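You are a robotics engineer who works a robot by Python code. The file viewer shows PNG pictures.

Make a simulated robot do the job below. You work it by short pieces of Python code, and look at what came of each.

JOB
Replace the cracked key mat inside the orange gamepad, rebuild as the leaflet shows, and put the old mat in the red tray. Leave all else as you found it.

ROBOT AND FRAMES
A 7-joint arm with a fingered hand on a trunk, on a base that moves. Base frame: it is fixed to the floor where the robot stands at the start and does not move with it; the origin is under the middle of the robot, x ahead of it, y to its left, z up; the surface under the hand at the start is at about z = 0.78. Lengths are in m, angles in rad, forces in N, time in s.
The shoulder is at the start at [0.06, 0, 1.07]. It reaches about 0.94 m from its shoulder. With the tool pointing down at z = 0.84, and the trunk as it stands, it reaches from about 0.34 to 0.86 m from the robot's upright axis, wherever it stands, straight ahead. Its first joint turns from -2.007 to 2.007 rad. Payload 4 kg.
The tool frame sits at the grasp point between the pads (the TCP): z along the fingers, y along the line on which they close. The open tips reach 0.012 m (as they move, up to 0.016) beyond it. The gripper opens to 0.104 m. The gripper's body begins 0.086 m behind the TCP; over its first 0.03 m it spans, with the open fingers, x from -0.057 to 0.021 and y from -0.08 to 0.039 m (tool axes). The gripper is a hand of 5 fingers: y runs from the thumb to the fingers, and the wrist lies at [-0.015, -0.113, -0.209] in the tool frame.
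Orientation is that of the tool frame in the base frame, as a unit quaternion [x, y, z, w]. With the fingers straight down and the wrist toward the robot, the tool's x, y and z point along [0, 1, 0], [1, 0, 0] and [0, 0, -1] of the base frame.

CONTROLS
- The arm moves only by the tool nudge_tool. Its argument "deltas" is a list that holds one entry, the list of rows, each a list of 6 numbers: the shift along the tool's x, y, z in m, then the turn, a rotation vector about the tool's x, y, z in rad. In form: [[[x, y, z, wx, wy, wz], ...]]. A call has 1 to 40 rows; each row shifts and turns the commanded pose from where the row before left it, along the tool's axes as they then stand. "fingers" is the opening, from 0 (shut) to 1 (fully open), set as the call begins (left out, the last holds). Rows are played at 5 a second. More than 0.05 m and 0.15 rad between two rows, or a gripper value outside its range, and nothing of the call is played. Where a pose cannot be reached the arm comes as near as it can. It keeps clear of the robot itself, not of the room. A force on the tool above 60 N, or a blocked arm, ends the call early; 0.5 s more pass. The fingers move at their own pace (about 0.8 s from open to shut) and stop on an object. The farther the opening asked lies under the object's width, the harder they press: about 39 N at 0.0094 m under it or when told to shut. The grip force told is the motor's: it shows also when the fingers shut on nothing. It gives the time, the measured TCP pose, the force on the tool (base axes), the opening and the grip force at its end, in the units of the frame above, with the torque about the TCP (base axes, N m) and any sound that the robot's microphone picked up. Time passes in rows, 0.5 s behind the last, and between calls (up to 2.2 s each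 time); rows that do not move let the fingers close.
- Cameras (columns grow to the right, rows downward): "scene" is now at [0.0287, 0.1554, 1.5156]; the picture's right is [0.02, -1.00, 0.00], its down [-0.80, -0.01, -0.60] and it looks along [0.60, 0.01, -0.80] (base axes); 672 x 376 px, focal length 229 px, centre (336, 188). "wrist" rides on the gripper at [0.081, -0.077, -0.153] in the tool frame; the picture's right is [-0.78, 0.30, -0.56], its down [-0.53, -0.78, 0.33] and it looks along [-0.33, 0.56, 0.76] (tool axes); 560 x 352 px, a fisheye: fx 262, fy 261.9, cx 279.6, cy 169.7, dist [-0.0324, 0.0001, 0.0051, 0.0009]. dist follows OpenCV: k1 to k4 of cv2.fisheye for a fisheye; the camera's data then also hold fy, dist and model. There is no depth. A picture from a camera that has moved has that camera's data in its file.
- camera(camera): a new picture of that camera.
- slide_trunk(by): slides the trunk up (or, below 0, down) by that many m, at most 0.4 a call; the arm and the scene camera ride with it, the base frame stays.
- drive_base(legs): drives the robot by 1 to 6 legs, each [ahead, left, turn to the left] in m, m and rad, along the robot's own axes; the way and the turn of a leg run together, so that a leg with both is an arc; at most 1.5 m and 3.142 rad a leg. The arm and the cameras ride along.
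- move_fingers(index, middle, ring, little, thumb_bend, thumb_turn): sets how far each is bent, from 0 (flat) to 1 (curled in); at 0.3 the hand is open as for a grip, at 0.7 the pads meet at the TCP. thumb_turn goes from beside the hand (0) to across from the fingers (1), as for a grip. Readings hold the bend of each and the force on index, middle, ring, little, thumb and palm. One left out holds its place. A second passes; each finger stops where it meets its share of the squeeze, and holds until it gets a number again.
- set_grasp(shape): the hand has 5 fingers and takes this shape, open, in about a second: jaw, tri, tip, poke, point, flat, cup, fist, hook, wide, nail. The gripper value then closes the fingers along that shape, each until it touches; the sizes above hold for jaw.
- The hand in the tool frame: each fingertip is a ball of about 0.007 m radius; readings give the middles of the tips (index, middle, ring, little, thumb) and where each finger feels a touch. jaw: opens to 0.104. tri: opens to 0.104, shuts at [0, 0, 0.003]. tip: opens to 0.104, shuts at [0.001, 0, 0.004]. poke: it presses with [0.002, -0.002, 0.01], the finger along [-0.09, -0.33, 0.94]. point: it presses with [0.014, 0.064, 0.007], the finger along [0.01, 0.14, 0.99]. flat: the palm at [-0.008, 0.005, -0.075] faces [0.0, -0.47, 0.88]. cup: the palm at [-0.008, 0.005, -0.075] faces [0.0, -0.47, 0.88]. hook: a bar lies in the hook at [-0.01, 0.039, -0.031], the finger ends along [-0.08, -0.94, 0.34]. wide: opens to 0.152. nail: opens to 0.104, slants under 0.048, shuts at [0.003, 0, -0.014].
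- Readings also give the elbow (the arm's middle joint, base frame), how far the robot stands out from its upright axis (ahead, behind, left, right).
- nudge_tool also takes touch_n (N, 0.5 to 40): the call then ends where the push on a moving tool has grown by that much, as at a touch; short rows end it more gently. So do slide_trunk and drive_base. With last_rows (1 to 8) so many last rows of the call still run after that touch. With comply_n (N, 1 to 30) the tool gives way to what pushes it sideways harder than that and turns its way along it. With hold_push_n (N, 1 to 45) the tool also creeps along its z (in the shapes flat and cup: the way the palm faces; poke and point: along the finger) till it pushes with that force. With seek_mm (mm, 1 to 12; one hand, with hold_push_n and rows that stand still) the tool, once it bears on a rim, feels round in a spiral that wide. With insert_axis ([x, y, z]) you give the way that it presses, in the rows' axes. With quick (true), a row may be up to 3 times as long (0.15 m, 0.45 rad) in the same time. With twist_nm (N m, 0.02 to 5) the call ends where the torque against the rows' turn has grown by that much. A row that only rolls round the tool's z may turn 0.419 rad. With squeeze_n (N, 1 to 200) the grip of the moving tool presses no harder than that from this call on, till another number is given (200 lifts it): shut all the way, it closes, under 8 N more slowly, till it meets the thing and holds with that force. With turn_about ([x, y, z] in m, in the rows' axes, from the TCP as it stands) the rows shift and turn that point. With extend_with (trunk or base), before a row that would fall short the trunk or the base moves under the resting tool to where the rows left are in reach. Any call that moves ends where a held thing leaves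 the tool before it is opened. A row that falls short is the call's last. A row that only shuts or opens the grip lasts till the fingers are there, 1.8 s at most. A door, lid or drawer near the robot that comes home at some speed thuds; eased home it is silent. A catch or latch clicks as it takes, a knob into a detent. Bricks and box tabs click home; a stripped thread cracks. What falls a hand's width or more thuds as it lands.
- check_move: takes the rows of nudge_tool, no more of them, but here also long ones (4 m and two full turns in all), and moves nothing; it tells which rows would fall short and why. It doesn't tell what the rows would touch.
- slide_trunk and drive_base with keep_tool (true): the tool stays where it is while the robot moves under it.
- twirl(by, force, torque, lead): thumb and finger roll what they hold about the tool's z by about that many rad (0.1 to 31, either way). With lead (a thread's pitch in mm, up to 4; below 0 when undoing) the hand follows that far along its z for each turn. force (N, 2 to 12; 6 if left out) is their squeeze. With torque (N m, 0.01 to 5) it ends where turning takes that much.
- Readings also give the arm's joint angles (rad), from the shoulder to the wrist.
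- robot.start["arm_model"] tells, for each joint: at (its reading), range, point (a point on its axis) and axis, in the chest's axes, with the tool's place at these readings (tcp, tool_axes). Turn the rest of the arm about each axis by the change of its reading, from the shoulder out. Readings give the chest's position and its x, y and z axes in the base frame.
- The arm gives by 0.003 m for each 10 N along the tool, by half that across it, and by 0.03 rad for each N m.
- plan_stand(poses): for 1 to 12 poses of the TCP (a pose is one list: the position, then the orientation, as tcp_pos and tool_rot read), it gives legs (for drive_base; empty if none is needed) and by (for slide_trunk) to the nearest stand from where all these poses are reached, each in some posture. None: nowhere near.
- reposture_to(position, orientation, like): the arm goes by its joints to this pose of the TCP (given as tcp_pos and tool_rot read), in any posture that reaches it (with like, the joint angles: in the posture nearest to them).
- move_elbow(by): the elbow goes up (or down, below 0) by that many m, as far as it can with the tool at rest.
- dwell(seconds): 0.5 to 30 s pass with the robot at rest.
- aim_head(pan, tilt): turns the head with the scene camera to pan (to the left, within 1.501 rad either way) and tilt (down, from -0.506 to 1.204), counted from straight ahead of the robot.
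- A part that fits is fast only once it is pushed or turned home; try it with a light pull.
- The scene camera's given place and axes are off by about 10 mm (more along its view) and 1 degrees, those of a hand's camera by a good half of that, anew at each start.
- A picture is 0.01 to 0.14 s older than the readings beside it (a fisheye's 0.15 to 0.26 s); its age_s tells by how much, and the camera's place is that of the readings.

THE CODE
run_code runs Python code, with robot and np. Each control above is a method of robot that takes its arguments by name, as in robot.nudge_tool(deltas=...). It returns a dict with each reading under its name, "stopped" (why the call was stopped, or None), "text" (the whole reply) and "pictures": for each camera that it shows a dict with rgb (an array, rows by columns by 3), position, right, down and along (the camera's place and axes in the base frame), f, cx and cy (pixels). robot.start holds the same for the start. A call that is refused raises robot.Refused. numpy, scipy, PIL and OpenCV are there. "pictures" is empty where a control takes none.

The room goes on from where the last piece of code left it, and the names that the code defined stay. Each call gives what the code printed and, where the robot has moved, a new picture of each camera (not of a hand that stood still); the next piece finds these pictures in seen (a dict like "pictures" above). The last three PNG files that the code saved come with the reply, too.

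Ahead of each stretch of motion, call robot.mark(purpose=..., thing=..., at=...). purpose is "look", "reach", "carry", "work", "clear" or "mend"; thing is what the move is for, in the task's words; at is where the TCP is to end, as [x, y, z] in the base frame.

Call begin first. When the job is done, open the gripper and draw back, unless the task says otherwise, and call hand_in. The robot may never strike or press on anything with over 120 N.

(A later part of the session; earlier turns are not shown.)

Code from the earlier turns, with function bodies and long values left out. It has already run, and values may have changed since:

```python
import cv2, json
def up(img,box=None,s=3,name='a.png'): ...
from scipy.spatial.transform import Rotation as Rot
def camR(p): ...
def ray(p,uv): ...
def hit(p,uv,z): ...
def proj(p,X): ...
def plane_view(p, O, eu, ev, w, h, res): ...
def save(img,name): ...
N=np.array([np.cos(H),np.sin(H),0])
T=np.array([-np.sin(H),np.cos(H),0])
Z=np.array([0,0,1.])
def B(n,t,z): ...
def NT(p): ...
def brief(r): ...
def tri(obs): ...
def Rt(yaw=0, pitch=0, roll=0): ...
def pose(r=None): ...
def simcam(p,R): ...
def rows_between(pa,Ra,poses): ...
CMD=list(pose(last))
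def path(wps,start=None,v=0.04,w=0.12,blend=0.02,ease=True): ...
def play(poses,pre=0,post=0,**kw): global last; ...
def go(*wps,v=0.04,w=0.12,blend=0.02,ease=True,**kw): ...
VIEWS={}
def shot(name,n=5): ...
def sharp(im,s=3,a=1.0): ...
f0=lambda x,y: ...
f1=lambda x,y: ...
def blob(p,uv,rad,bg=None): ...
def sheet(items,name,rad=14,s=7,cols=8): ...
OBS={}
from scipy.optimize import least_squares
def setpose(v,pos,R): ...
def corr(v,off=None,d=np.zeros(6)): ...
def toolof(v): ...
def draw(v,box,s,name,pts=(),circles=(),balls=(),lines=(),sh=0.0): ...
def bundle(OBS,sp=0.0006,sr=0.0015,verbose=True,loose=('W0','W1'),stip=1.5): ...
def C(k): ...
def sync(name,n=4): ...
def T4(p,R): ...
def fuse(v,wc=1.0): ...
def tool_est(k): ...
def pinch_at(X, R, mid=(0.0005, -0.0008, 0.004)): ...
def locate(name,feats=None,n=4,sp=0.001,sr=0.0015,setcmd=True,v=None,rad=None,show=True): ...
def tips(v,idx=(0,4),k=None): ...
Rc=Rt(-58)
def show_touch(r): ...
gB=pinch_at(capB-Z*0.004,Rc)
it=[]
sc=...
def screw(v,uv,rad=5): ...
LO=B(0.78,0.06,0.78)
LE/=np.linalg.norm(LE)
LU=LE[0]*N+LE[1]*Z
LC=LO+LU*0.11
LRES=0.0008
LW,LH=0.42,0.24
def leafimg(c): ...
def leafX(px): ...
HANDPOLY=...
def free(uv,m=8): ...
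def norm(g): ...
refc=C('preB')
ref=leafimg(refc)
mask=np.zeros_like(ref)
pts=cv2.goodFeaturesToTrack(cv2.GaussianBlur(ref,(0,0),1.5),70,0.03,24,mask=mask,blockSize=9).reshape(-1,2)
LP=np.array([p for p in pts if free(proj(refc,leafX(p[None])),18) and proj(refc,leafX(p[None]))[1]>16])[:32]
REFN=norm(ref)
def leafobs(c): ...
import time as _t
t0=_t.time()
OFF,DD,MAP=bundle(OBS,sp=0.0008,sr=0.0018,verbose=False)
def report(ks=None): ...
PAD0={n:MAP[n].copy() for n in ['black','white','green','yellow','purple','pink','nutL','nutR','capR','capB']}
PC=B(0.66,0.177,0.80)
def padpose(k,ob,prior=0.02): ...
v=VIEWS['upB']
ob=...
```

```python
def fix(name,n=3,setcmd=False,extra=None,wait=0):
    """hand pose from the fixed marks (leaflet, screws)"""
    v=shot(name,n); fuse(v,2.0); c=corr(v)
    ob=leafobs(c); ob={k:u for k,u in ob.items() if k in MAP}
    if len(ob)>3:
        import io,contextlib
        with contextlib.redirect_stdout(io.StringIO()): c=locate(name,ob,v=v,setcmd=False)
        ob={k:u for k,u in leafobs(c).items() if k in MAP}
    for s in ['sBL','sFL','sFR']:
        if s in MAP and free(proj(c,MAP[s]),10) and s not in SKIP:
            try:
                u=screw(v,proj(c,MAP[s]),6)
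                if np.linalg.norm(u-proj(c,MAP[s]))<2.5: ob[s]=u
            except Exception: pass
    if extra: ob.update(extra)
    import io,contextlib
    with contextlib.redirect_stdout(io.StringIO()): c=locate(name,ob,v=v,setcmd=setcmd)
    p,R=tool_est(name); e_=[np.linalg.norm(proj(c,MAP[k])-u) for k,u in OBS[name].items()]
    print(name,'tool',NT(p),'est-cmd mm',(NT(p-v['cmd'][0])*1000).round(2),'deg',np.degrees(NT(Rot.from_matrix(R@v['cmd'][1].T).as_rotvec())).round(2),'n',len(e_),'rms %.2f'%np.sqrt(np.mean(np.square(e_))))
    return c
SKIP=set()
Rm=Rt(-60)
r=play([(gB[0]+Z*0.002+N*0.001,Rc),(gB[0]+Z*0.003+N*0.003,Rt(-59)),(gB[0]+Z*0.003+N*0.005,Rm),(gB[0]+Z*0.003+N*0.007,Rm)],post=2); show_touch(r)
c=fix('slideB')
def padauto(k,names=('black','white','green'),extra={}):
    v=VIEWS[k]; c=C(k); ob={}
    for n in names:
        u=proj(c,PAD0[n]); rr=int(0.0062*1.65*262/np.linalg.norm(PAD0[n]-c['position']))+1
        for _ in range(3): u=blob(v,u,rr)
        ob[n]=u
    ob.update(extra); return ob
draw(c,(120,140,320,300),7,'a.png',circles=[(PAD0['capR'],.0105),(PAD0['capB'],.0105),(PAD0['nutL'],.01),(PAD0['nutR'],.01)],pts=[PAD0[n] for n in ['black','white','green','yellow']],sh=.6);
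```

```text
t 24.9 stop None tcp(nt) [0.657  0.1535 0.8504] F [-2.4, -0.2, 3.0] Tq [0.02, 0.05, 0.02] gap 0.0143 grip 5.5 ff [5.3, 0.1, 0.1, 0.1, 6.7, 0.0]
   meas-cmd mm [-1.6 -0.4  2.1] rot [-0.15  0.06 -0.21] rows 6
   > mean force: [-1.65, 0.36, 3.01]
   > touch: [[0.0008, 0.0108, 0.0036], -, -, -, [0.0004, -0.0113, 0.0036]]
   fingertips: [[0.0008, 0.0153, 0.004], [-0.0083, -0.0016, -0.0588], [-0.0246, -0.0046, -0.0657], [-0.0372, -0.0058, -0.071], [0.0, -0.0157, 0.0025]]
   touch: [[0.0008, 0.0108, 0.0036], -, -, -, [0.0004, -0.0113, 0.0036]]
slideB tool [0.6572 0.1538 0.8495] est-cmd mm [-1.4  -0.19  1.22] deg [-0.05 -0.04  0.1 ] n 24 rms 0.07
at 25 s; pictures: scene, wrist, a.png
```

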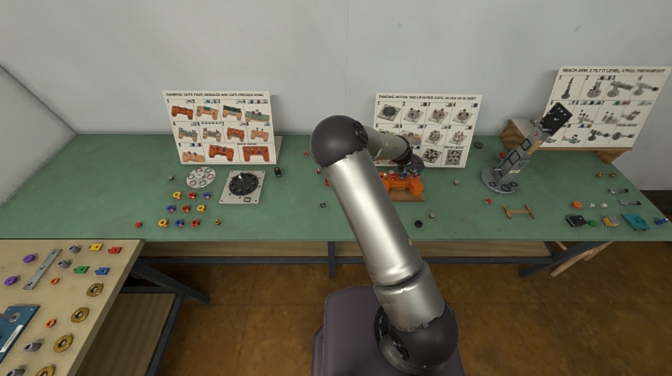

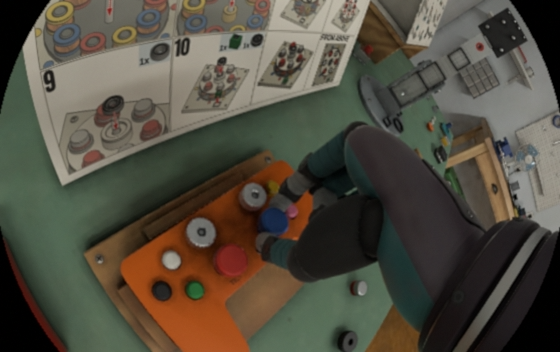

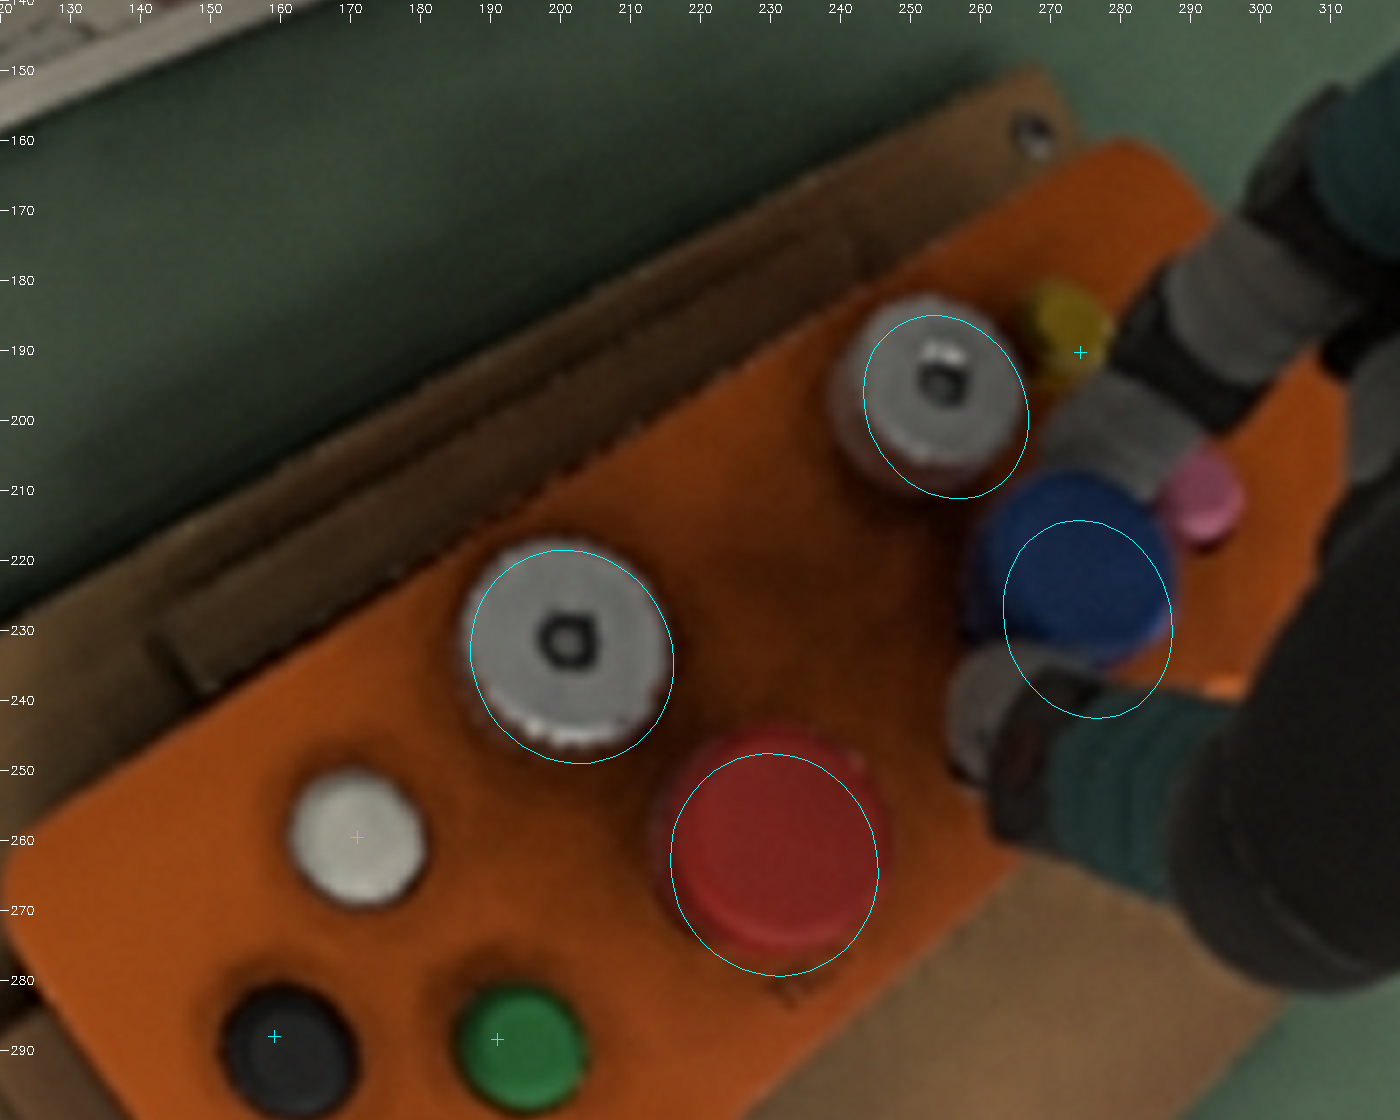

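```python
ob=padauto('slideB',extra={'nutL':(201.1,231.6),'nutR':(254.3,194.3),'yellow':(272.7,187),'capR':(231.3,260.4),'capB':(275.5,221),'pink':(291.8,211)})
x=padpose('slideB',ob)
# cradle geometry from the first pictures
v=C('hov1')
for lab,px in [('fb front-left',f0(523,752)),('fb front-right',f0(676,783)),('lb back-outer',f0(366,547)),('lb front-outer',f0(332,720))]:
    print(lab,[NT(hit(v,px,z)).round(4).tolist() for z in (0.795,0.803)])
draw(C('W0'),(40,50,150,140),12,'a.png',sh=.8);
draw(C('W1'),(225,150,315,260),10,'b.png',sh=.8);
```

```text
slideB shift mm [-3.2 -0.4  3.8] turn deg (about n,t,z) [-0.3  8.5  1.8] err [0.  0.4 0.3 0.7 1.1 0.6 1.  1.6 0.5]
     front mid [-3.5 -1.3  8. ]
     back mid [-4.1  0.5 -0.4]
     left [-6.3 -0.9  5.9]
     right [-1.  -0.8  6.3]
     capB [ 4.2 -0.3  4.7]
fb front-left [[0.6214, 0.2032, 0.795], [0.6207, 0.2047, 0.803]]
fb front-right [[0.623, 0.1456, 0.795], [0.6221, 0.1489, 0.803]]
lb back-outer [[0.6734, 0.2743, 0.795], [0.6711, 0.2737, 0.803]]
lb front-outer [[0.6134, 0.27, 0.795], [0.6129, 0.2695, 0.803]]
at 25 s; pictures: a.png, b.png
```

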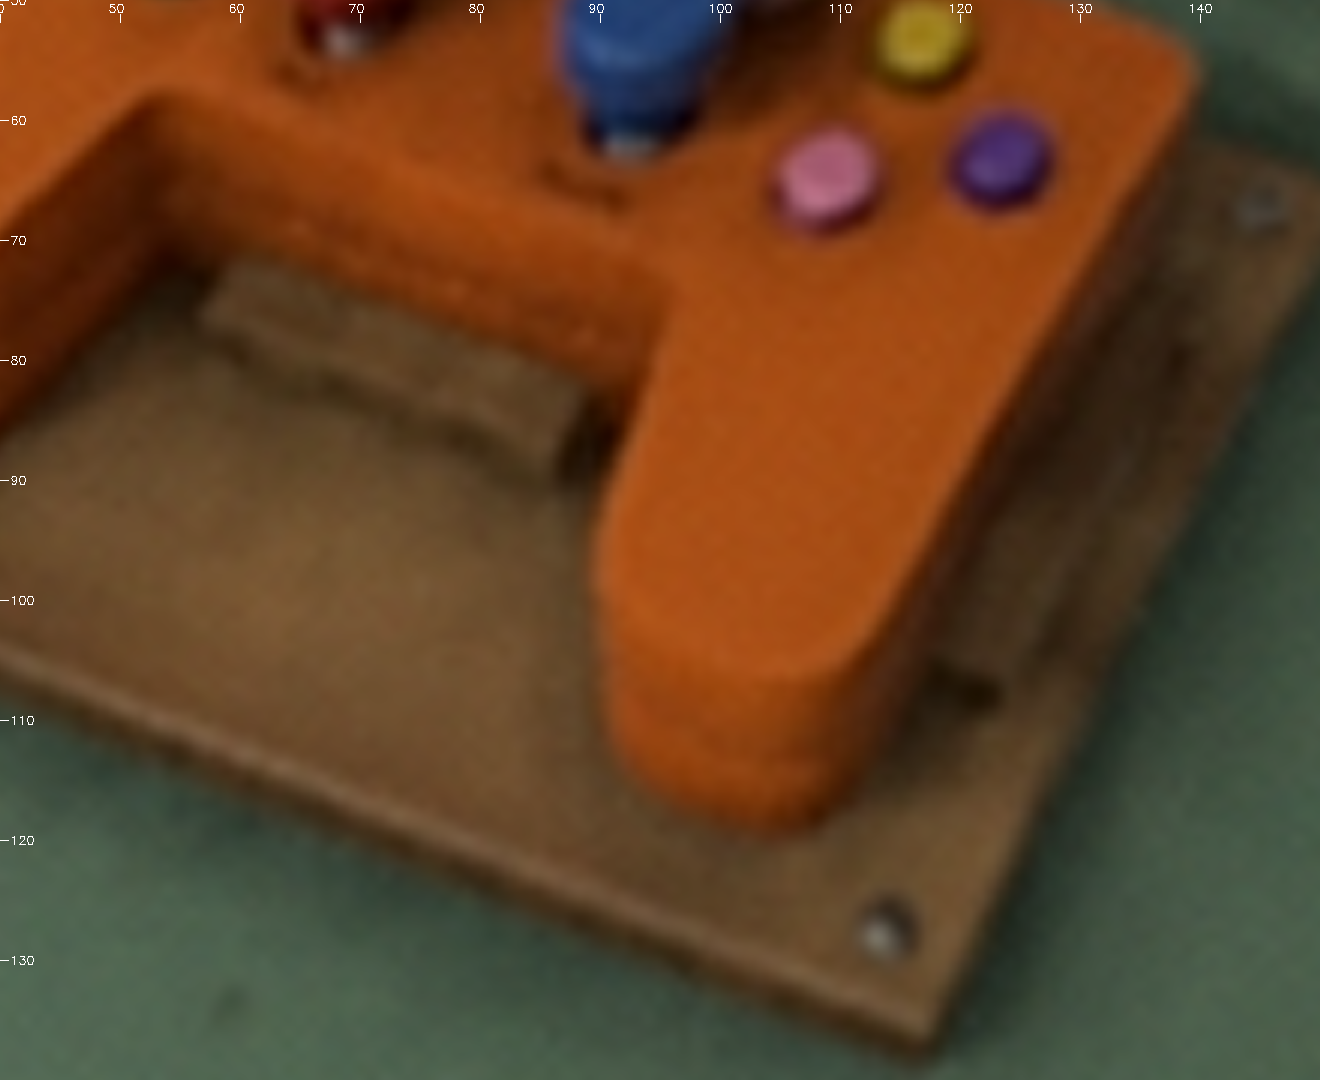

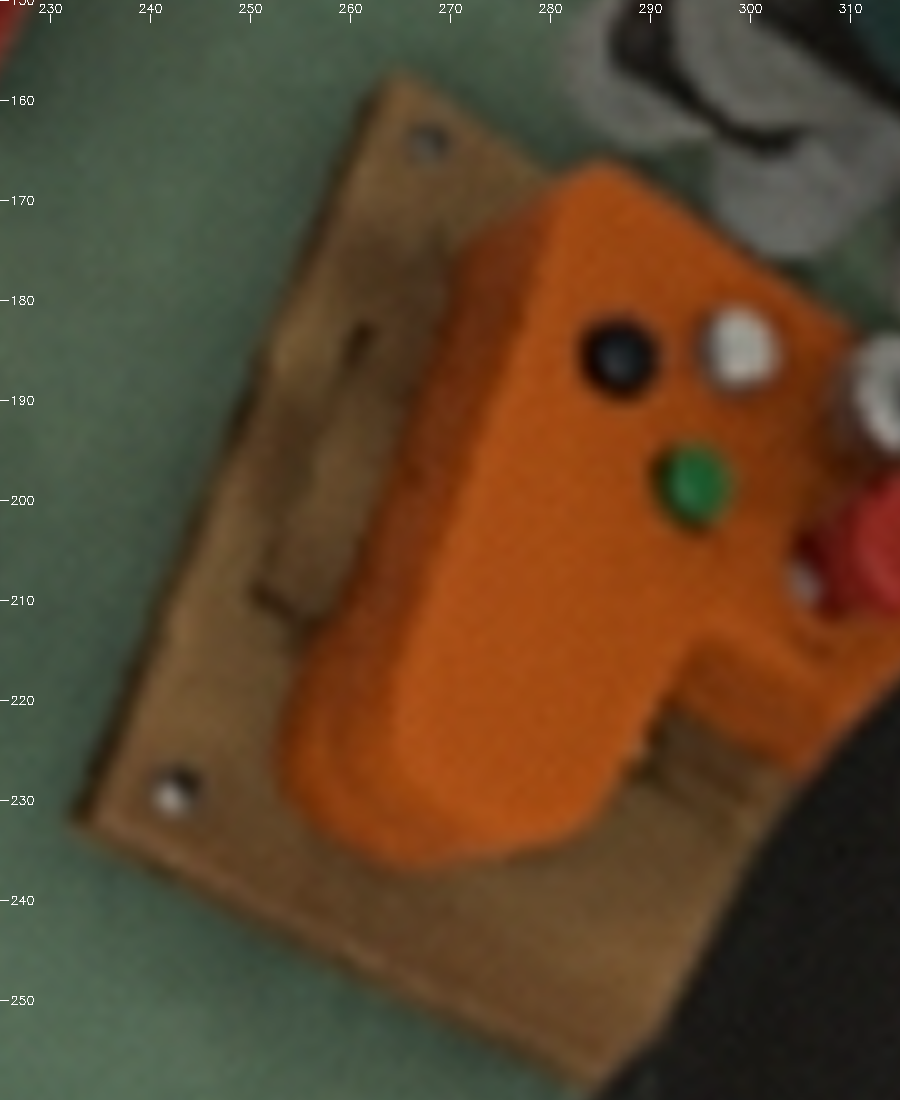

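```python
robot.mark(purpose='mend',thing='orange gamepad',at=list(B(0.626,0.188,0.818)))
r=play([(gB[0]+Z*0.0035+N*0.003,Rm)],post=2,fingers=0.33); show_touch(r)
R90=Rt(-88)
r=go((gB[0]+Z*0.028+N*0.002,Rm),(B(0.612,0.186,0.872),R90),v=0.02,blend=0.008)
c=fix('frontA')
draw(c,(120,120,340,330),6,'a.png',circles=[(PAD0['capR'],.0105),(PAD0['capB'],.0105),(PAD0['nutL'],.01),(PAD0['nutR'],.01)],pts=[PAD0[n] for n in ['black','white','green','yellow','pink','purple']],balls=tips(c,k='frontA'),sh=.6);
```

```text
t 26.1 stop None tcp(nt) [0.6557 0.1548 0.8482] F [-0.1, -0.1, 0.1] Tq [0.01, -0.03, 0.01] gap 0.0316 grip 0.0 ff [0.1, 0.1, 0.0, 0.0, 0.1, 0.0]
   meas-cmd mm [ 1.1  0.9 -0.6] rot [-0.26  0.02 -0.21] rows 3
   > mean force: [-0.2, -0.32, 0.3]
   fingertips: [[0.0001, 0.0249, 0.0045], [-0.0079, -0.0042, -0.0489], [-0.0248, -0.0068, -0.0594], [-0.0361, -0.0076, -0.0638], [-0.001, -0.026, 0.0034]]
t 28.4 stop None tcp(nt) [0.6119 0.1848 0.8724] F [-0.4, -0.6, -0.2] Tq [0.02, 0.02, 0.0] gap 0.0317 grip 0.1 ff [0.0, 0.0, 0.0, 0.1, 0.0, 0.0]
   meas-cmd mm [-0.1 -1.2  0.4] rot [ 0.02 -0.11  0.17] rows 8
frontA tool [0.6115 0.1862 0.8726] est-cmd mm [-0.54  0.22  0.65] deg [0.03 0.05 0.01] n 14 rms 0.22
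at 28 s; pictures: scene, wrist, a.png
```

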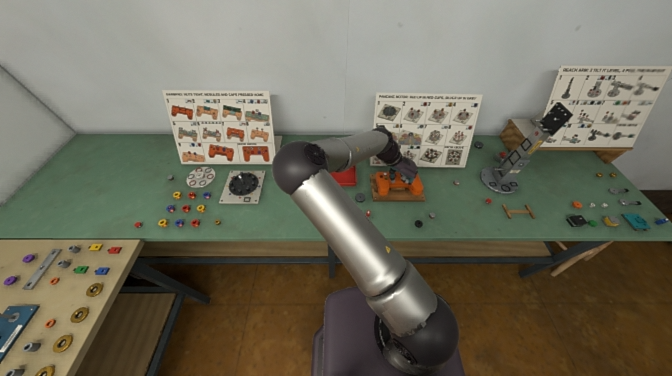

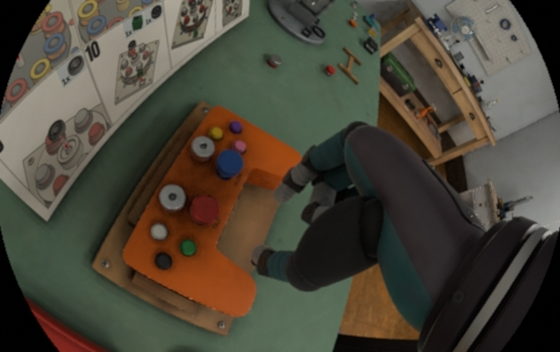

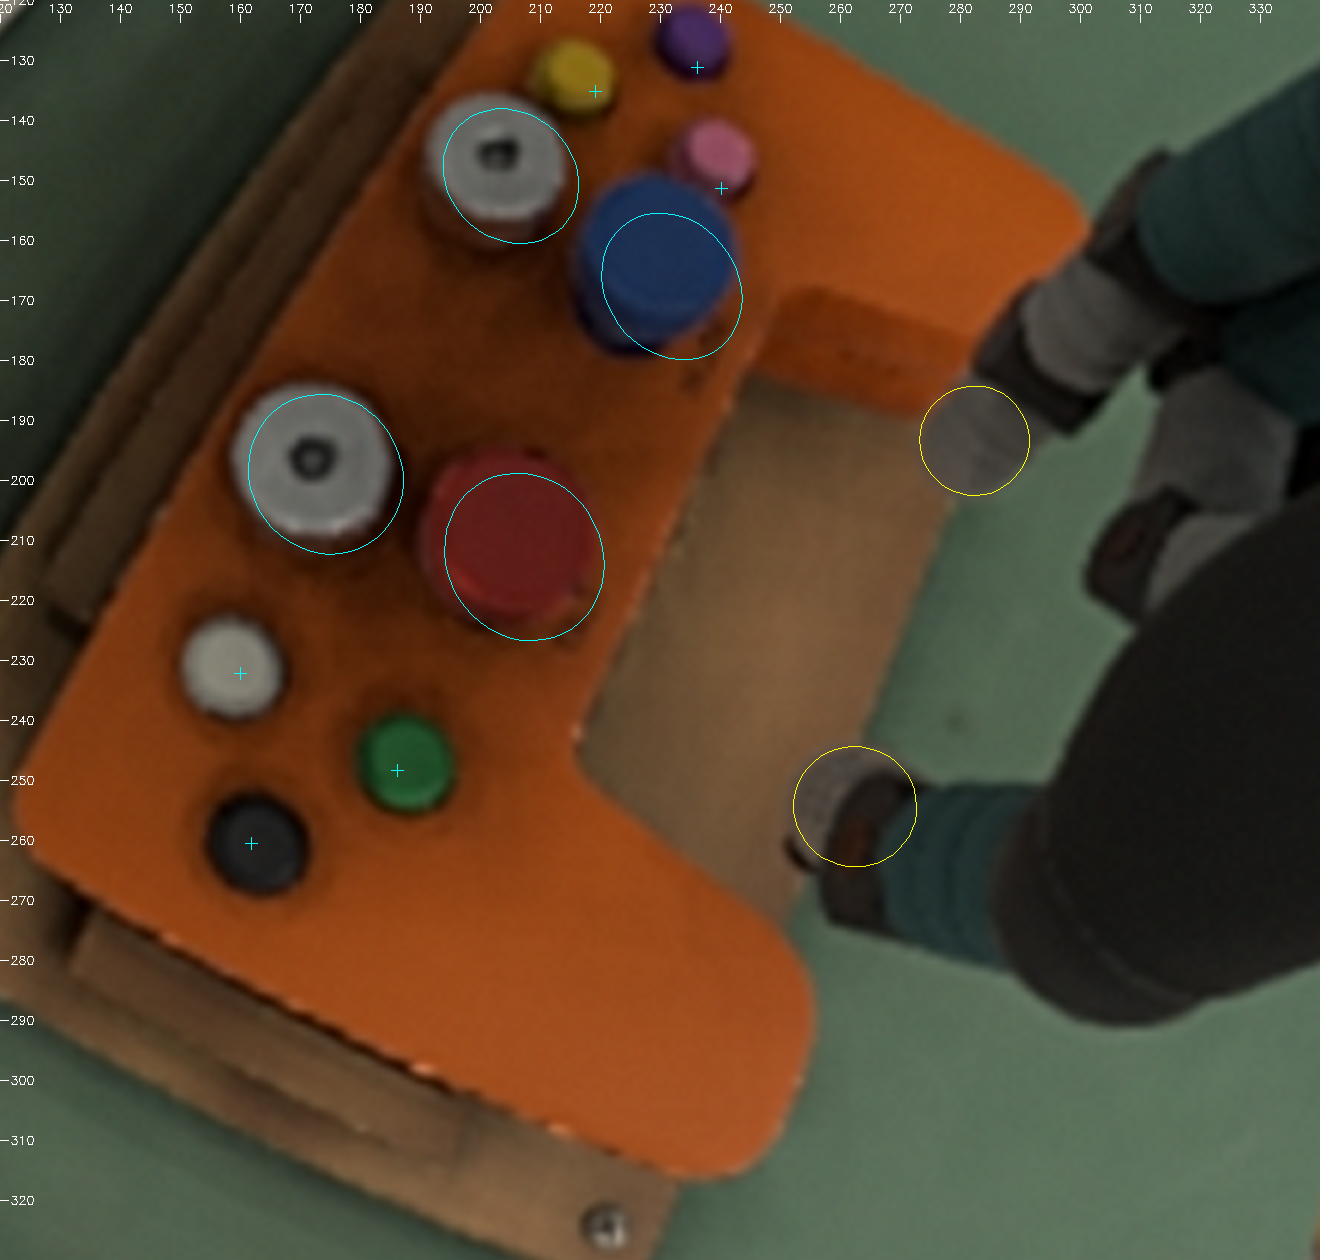

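```python
v=VIEWS['frontA']
ob=padauto('frontA',extra={'nutL':(172,196.5),'nutR':(202.8,145.6),'yellow':blob(v,(216,133),8),'capR':(205,208.2),'capB':(230.8,160.5),'pink':blob(v,(239,146),8),'purple':blob(v,(235.5,127),8)})
x=padpose('frontA',ob)
```

```text
frontA shift mm [-2.3 -0.5  5.6] turn deg (about n,t,z) [-0.8  8.8  1.3] err [0.3 0.9 0.2 0.6 0.8 0.7 0.7 0.6 0.5 0.2]
     front mid [-2.6 -1.2  9.9]
     back mid [-3.3  0.1  1.2]
     left [-4.8 -0.9  6.9]
     right [-0.8 -0.8  8.9]
     capB [5.2 0.  6.6]
at 28 s; pictures: none, as the robot has not moved
```

```python
R90=Rt(-90)
r=go((B(0.616,0.180,0.845),R90),v=0.015,fingers=0.0,squeeze_n=5)
r=go((B(0.619,0.180,0.820),R90),(B(0.633,0.180,0.819),R90),v=0.005,blend=0.003,touch_n=5,ease=False); show_touch(r)
c=fix('pushA')
draw(c,(120,120,340,330),6,'a.png',circles=[(PAD0['capR'],.0105),(PAD0['capB'],.0105),(PAD0['nutL'],.01),(PAD0['nutR'],.01)],pts=[PAD0[n] for n in ['black','white','green','yellow','pink','purple']],balls=tips(c,k='pushA'),sh=.6);
```

```text
t 29.7 stop None tcp(nt) [0.6146 0.18   0.8437] F [-0.1, -0.4, -0.1] Tq [0.0, 0.03, -0.02] gap 0.0001 grip 1.9 ff [0.1, 0.0, 0.1, 0.0, 0.0, 0.0]
   meas-cmd mm [-1.4 -0.  -1.3] rot [-0.23 -0.03 -0.09] rows 3
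t 31.9 stop None tcp(nt) [0.6266 0.1805 0.8203] F [-12.6, -1.6, 4.6] Tq [0.05, -0.39, 0.07] gap 0.0001 grip 5.0 ff [0.0, 0.1, 0.0, 0.1, 0.1, 0.0]
   meas-cmd mm [-6.4  0.5  1.3] rot [-0.2  -0.26  0.25] rows 8
   fingertips: [[0.0033, -0.0031, 0.0022], [-0.0077, -0.0028, -0.0551], [-0.0245, -0.0059, -0.0615], [-0.0374, -0.0058, -0.0682], [-0.0058, -0.0035, 0.0022]]
pushA tool [0.6254 0.1806 0.8194] est-cmd mm [-7.61  0.61  0.39] deg [-0.06  0.11 -0.06] n 6 rms 0.19
at 32 s; pictures: scene, wrist, a.png
```

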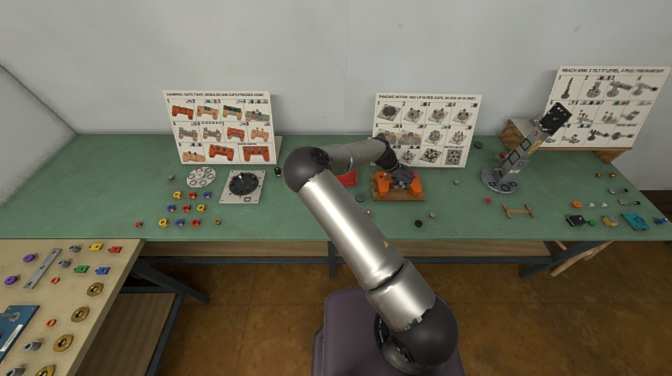

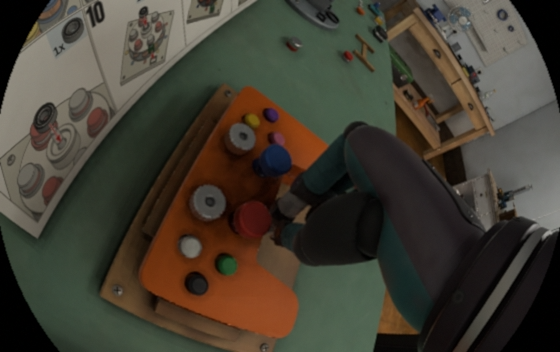

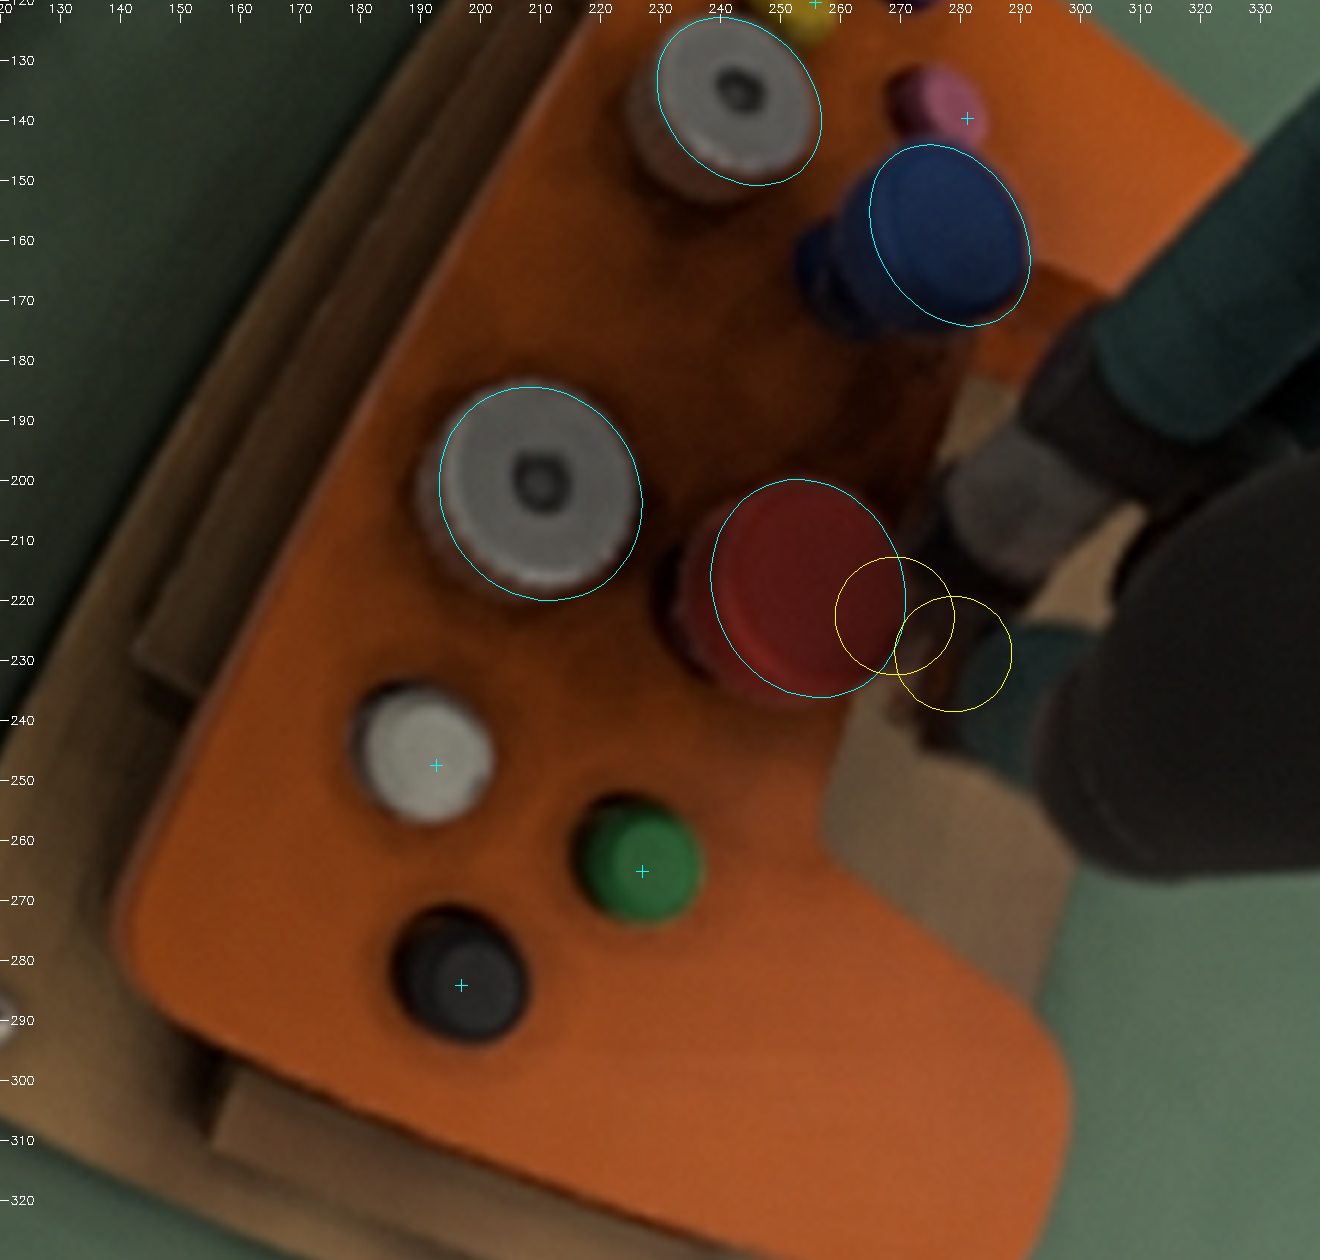

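```python
r=go((B(0.616,0.180,0.822),R90),(B(0.616,0.176,0.862),Rt(-80)),(B(0.6516,0.1545,0.868),Rc),v=0.02,blend=0.006); show_touch(r)
c=fix('seatA')
v=VIEWS['seatA']
ob=padauto('seatA')
for n in ob: print(n,ob[n]-proj(c,PAD0[n]))
draw(c,(120,140,320,300),7,'a.png',circles=[(PAD0['capR'],.0105),(PAD0['capB'],.0105),(PAD0['nutL'],.01),(PAD0['nutR'],.01)],pts=[PAD0[n] for n in ['black','white','green','yellow','pink','purple']],balls=tips(c,k='seatA'),sh=.6);
```

```text
t 36.8 stop None tcp(nt) [0.651  0.1538 0.8681] F [-0.5, 0.8, -0.1] Tq [0.05, 0.01, 0.02] gap 0.0001 grip 5.2 ff [0.0, 0.0, 0.1, 0.0, 0.0, 0.0]
   meas-cmd mm [-0.6 -0.7  0.1] rot [-0.06 -0.15 -0.06] rows 8
   fingertips: [[0.0013, 0.0007, 0.003], [-0.0092, -0.0037, -0.0472], [-0.0251, -0.0067, -0.0561], [-0.0363, -0.0088, -0.062], [-0.0008, -0.0067, 0.0042]]
seatA tool [0.6511 0.1536 0.867 ] est-cmd mm [-0.48 -0.86 -0.97] deg [ 0.01  0.03 -0.04] n 26 rms 0.08
black [ 0.6213 -1.7894]
white [ 0.0779 -0.8332]
green [ 0.2806 -1.7326]
at 37 s; pictures: scene, wrist, a.png
```

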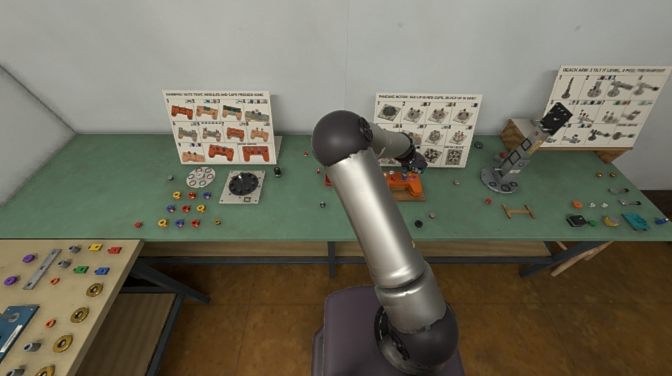

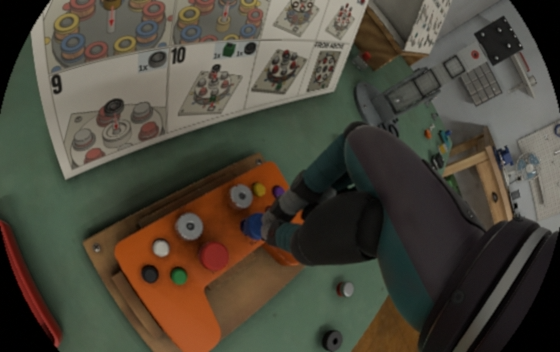

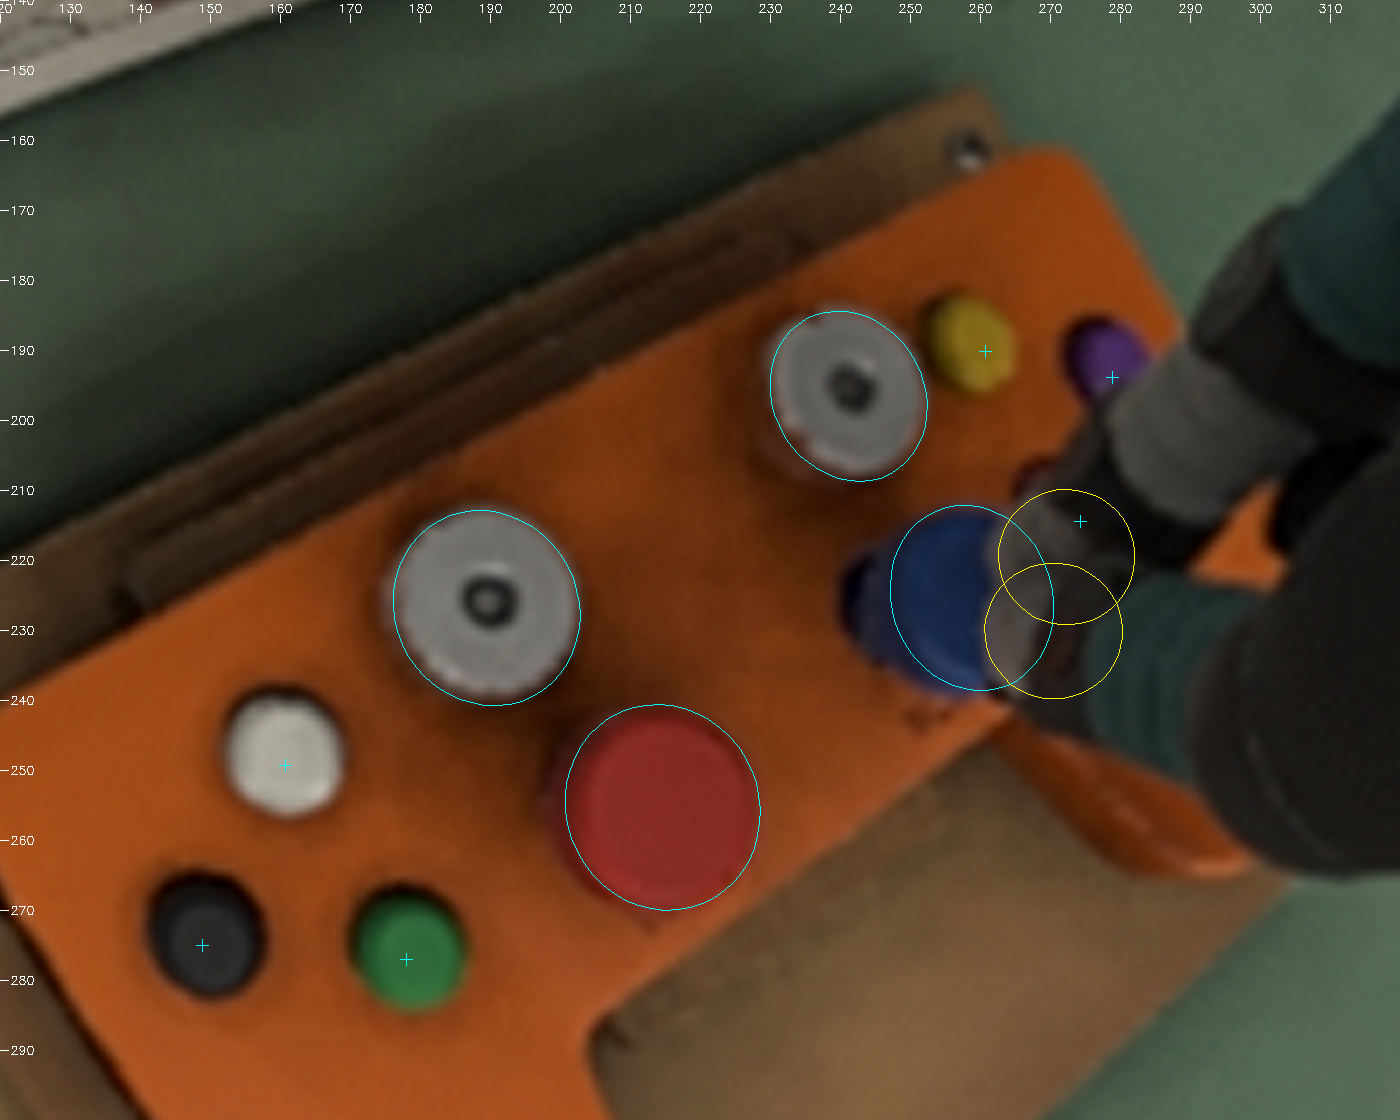

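```python
def top(k,z,cen=(0.655,0.177),w=0.21,h=0.11,res=0.00014,gain=None,sh=1.0):
    im=plane_view(C(k) if isinstance(k,str) else k,B(cen[0],cen[1],z),-T,-N,w,h,res)
    if sh: im=sharp(im,0.0008/res,sh)
    if gain: im=(255*(im/255.)**gain).astype(np.uint8)
    im=np.ascontiguousarray(im)
    for tt in np.arange(np.ceil((cen[1]-w/2)*100),(cen[1]+w/2)*100)/100:
        x=int(round(im.shape[1]/2-(tt-cen[1])/res)); cv2.line(im,(x,0),(x,10),(255,255,255)); cv2.putText(im,'%d'%round(tt*1000),(x-14,24),0,0.42,(255,255,255),1)
        for nn in np.arange(np.ceil((cen[0]-h/2)*100),(cen[0]+h/2)*100)/100:
            y=int(round(im.shape[0]/2-(nn-cen[0])/res)); cv2.drawMarker(im,(x,y),(0,255,255),cv2.MARKER_CROSS,5,1)
    for nn in np.arange(np.ceil((cen[0]-h/2)*100),(cen[0]+h/2)*100)/100:
        y=int(round(im.shape[0]/2-(nn-cen[0])/res)); cv2.putText(im,'%d'%round(nn*1000),(2,y+4),0,0.42,(255,255,255),1)
    return im
save(np.vstack([top('atB',0.826,cen=(0.665,0.177),h=0.09,gain=.7),top('seatA',0.826,cen=(0.665,0.177),h=0.09,gain=.7)]),'a.png')
save(np.vstack([top('preB',0.826,cen=(0.665,0.177),h=0.09,gain=.7),top('hov1',0.826,cen=(0.665,0.177),h=0.09,gain=.7)]),'b.png')
```

```text
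at 37 s; pictures: a.png, b.png
```

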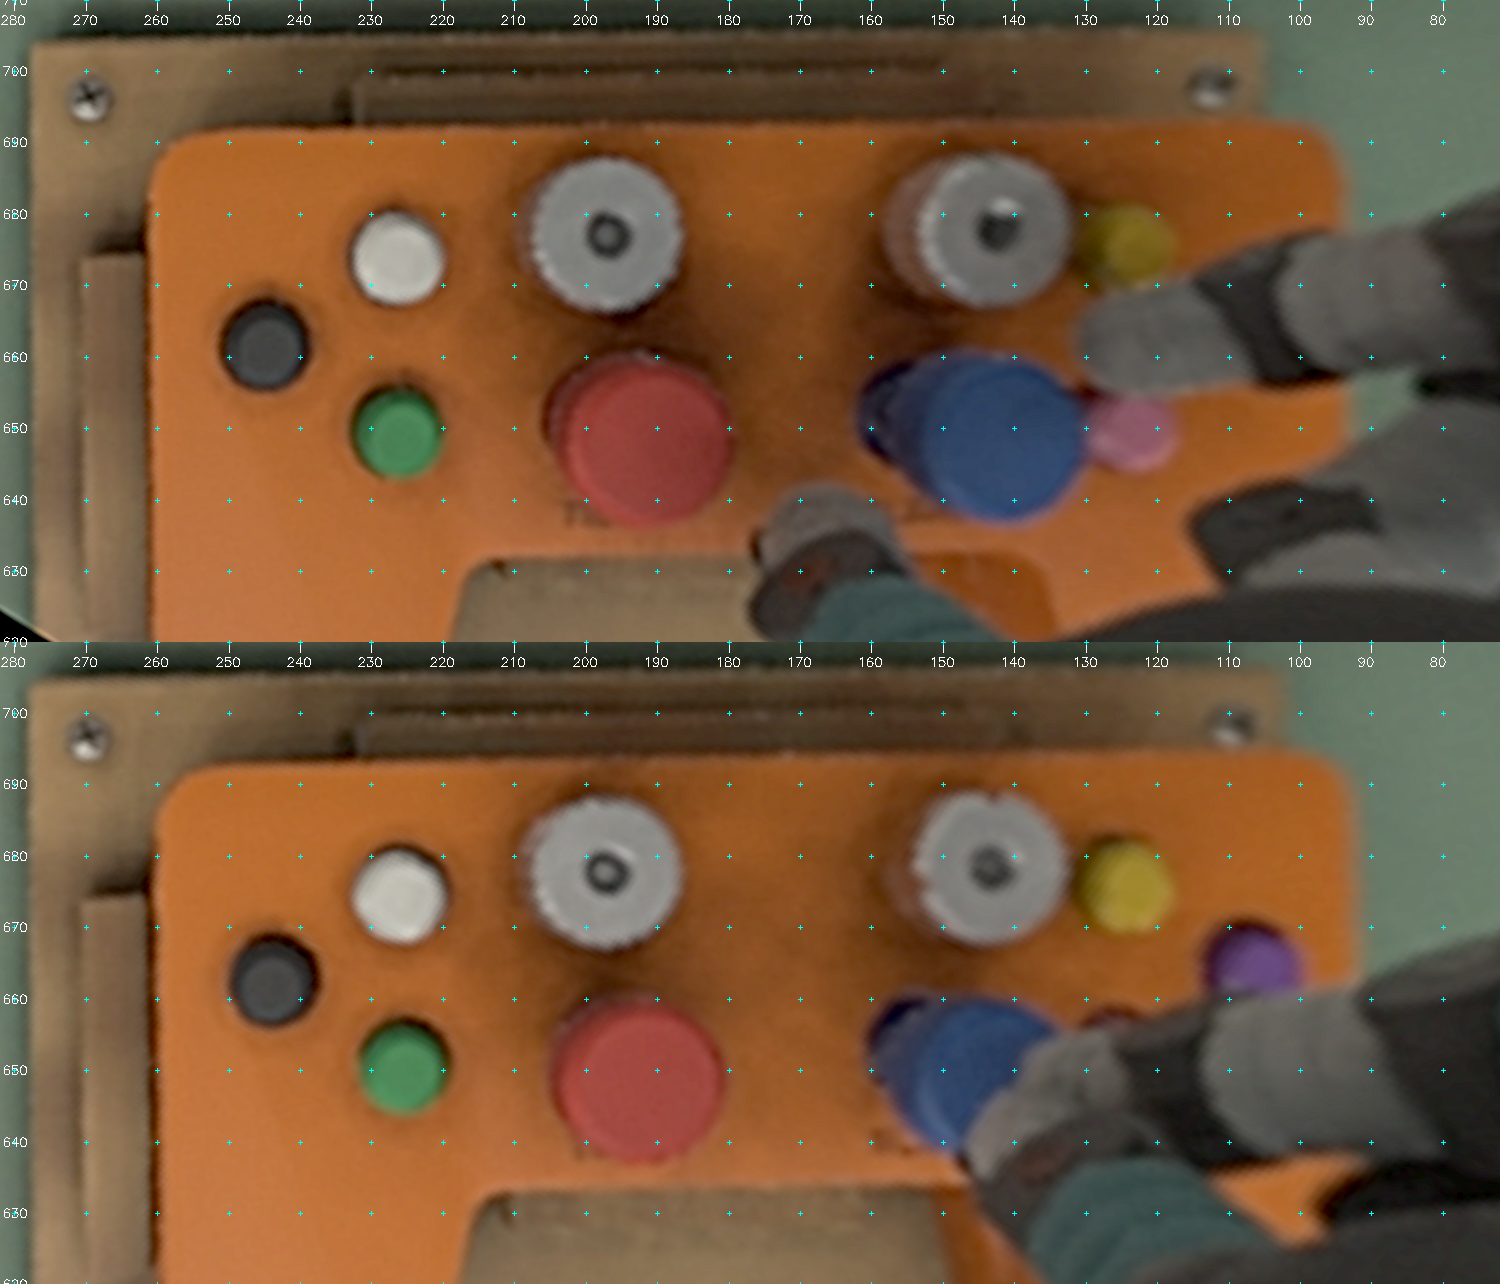

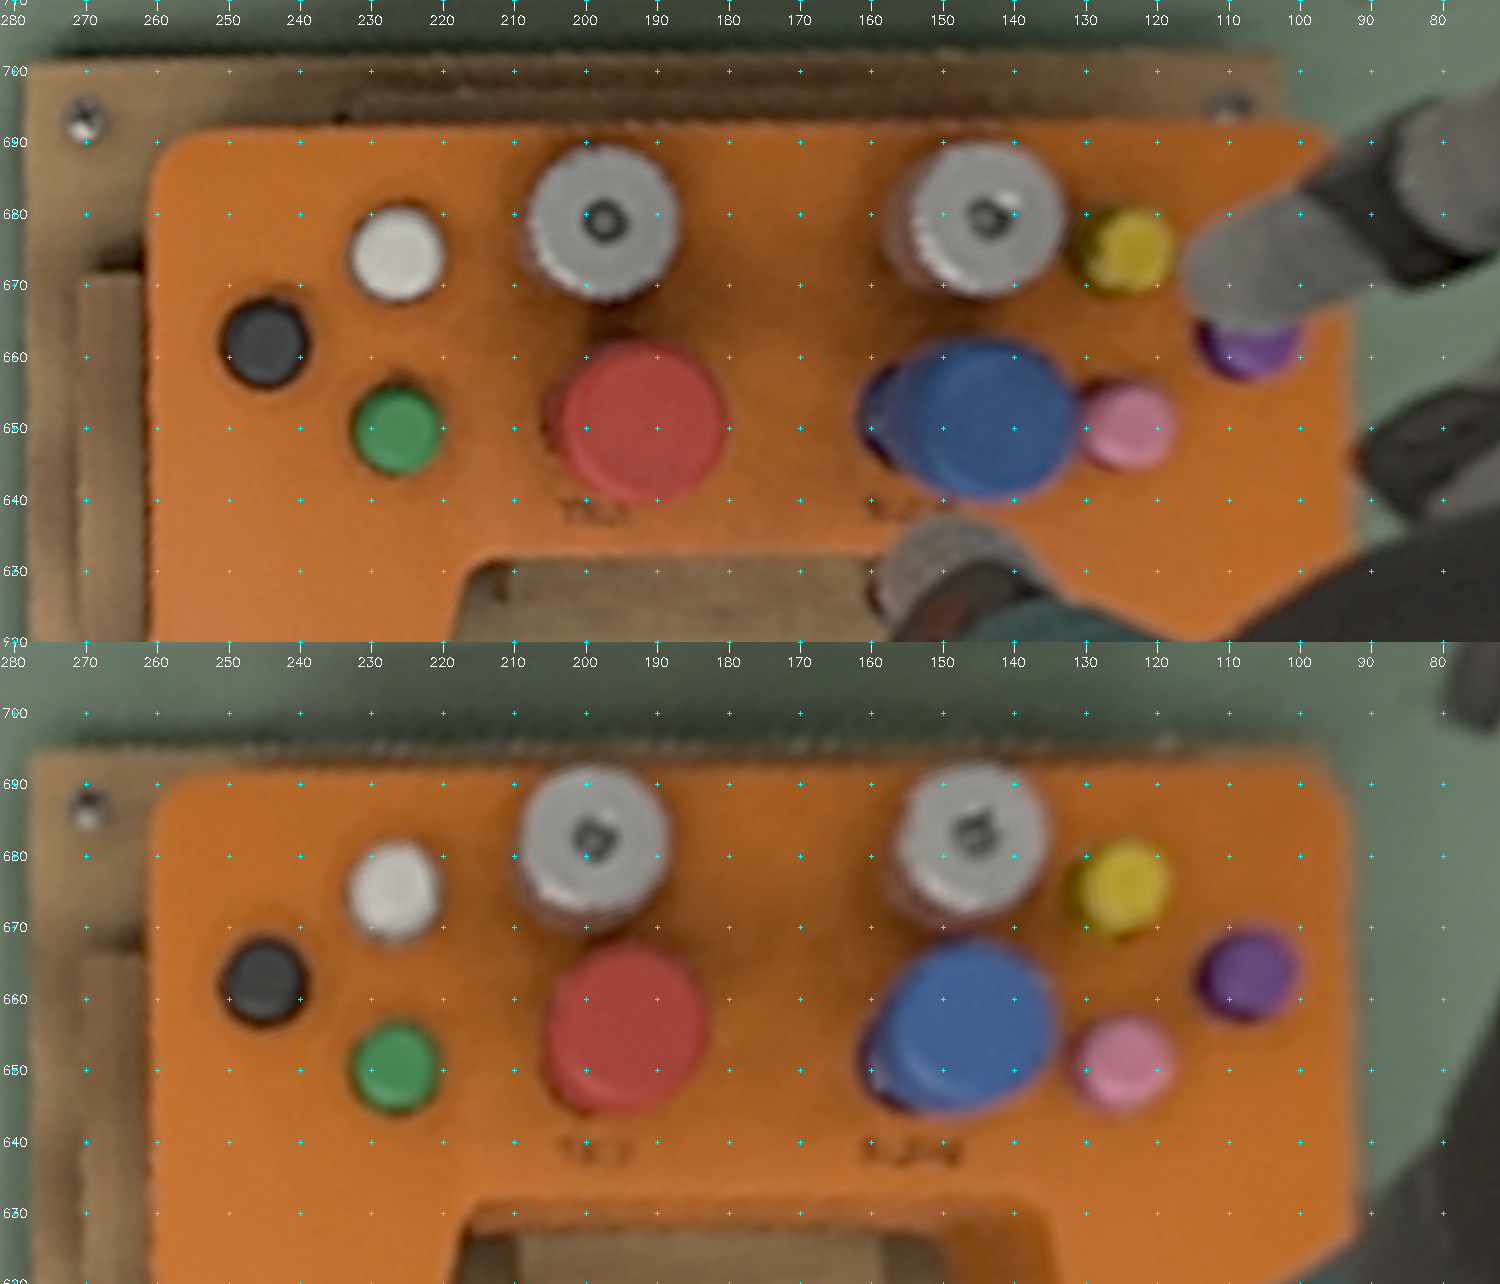

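```python
capR=B(0.6518,0.1979,0.845); capB=B(0.652,0.1541,0.845)
pp=capR+Z*0.0145-Rc@np.array([0.0003,-0.003,0])
robot.mark(purpose='mend',thing='orange gamepad',at=list(pp))
r=go((pp+Z*0.006+(CMD[0]-pp)*[0.3,0.3,0],Rc),(pp,Rc),v=0.02,blend=0.004)
r=play([(pp-Z*0.002*i,Rc) for i in range(1,13)],touch_n=18,squeeze_n=10); show_touch(r)
c=fix('pressR')
draw(c,(150,140,350,300),7,'a.png',circles=[(PAD0['capR'],.0105),(PAD0['capB'],.0105),(PAD0['nutL'],.01),(PAD0['nutR'],.01)],balls=tips(c,k='pressR'),sh=.6);
```

```text
t 38.6 stop None tcp(nt) [0.6534 0.195  0.8606] F [-0.4, 0.6, -0.4] Tq [0.0, 0.03, -0.01] gap 0.0001 grip 4.9 ff [0.1, 0.0, 0.1, 0.1, 0.0, 0.0]
   meas-cmd mm [ 0.3 -0.2  1.1] rot [ 0.    0.   -0.06] rows 5
t 40.4 stop stopped in row 6: the force on the tool changed by as much as was asked; the commanded pose now lies on the row's line, as far along as the tool got tcp(nt) [0.655  0.1946 0.8584] F [0.3, -0.7, 2.4] Tq [0.03, 0.0, 0.03] gap 0.0001 grip 10.0 ff [0.0, 0.0, 0.0, 0.0, 3.9, 0.0]
   meas-cmd mm [0. 0. 0.] rot [ 0.17  0.2  -0.06] rows 12
   > touch: [-, -, -, -, [0.0012, -0.0069, 0.0088]]
   > stopped in row 6: the force on the tool changed by as much as was asked; the commanded pose now lies on the row's line, as far along as the tool got
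   fingertips: [[0.0013, 0.0007, 0.003], [-0.0092, -0.0037, -0.0472], [-0.0251, -0.0067, -0.0561], [-0.0363, -0.0088, -0.062], [-0.0019, -0.0065, 0.0032]]
   touch: [-, -, -, -, [0.0012, -0.0069, 0.0088]]
pressR tool [0.654  0.1943 0.8592] est-cmd mm [-0.94 -0.27  0.8 ] deg [ 0.28 -0.01  0.01] n 20 rms 0.22
at 41 s; pictures: scene, wrist, a.png
```

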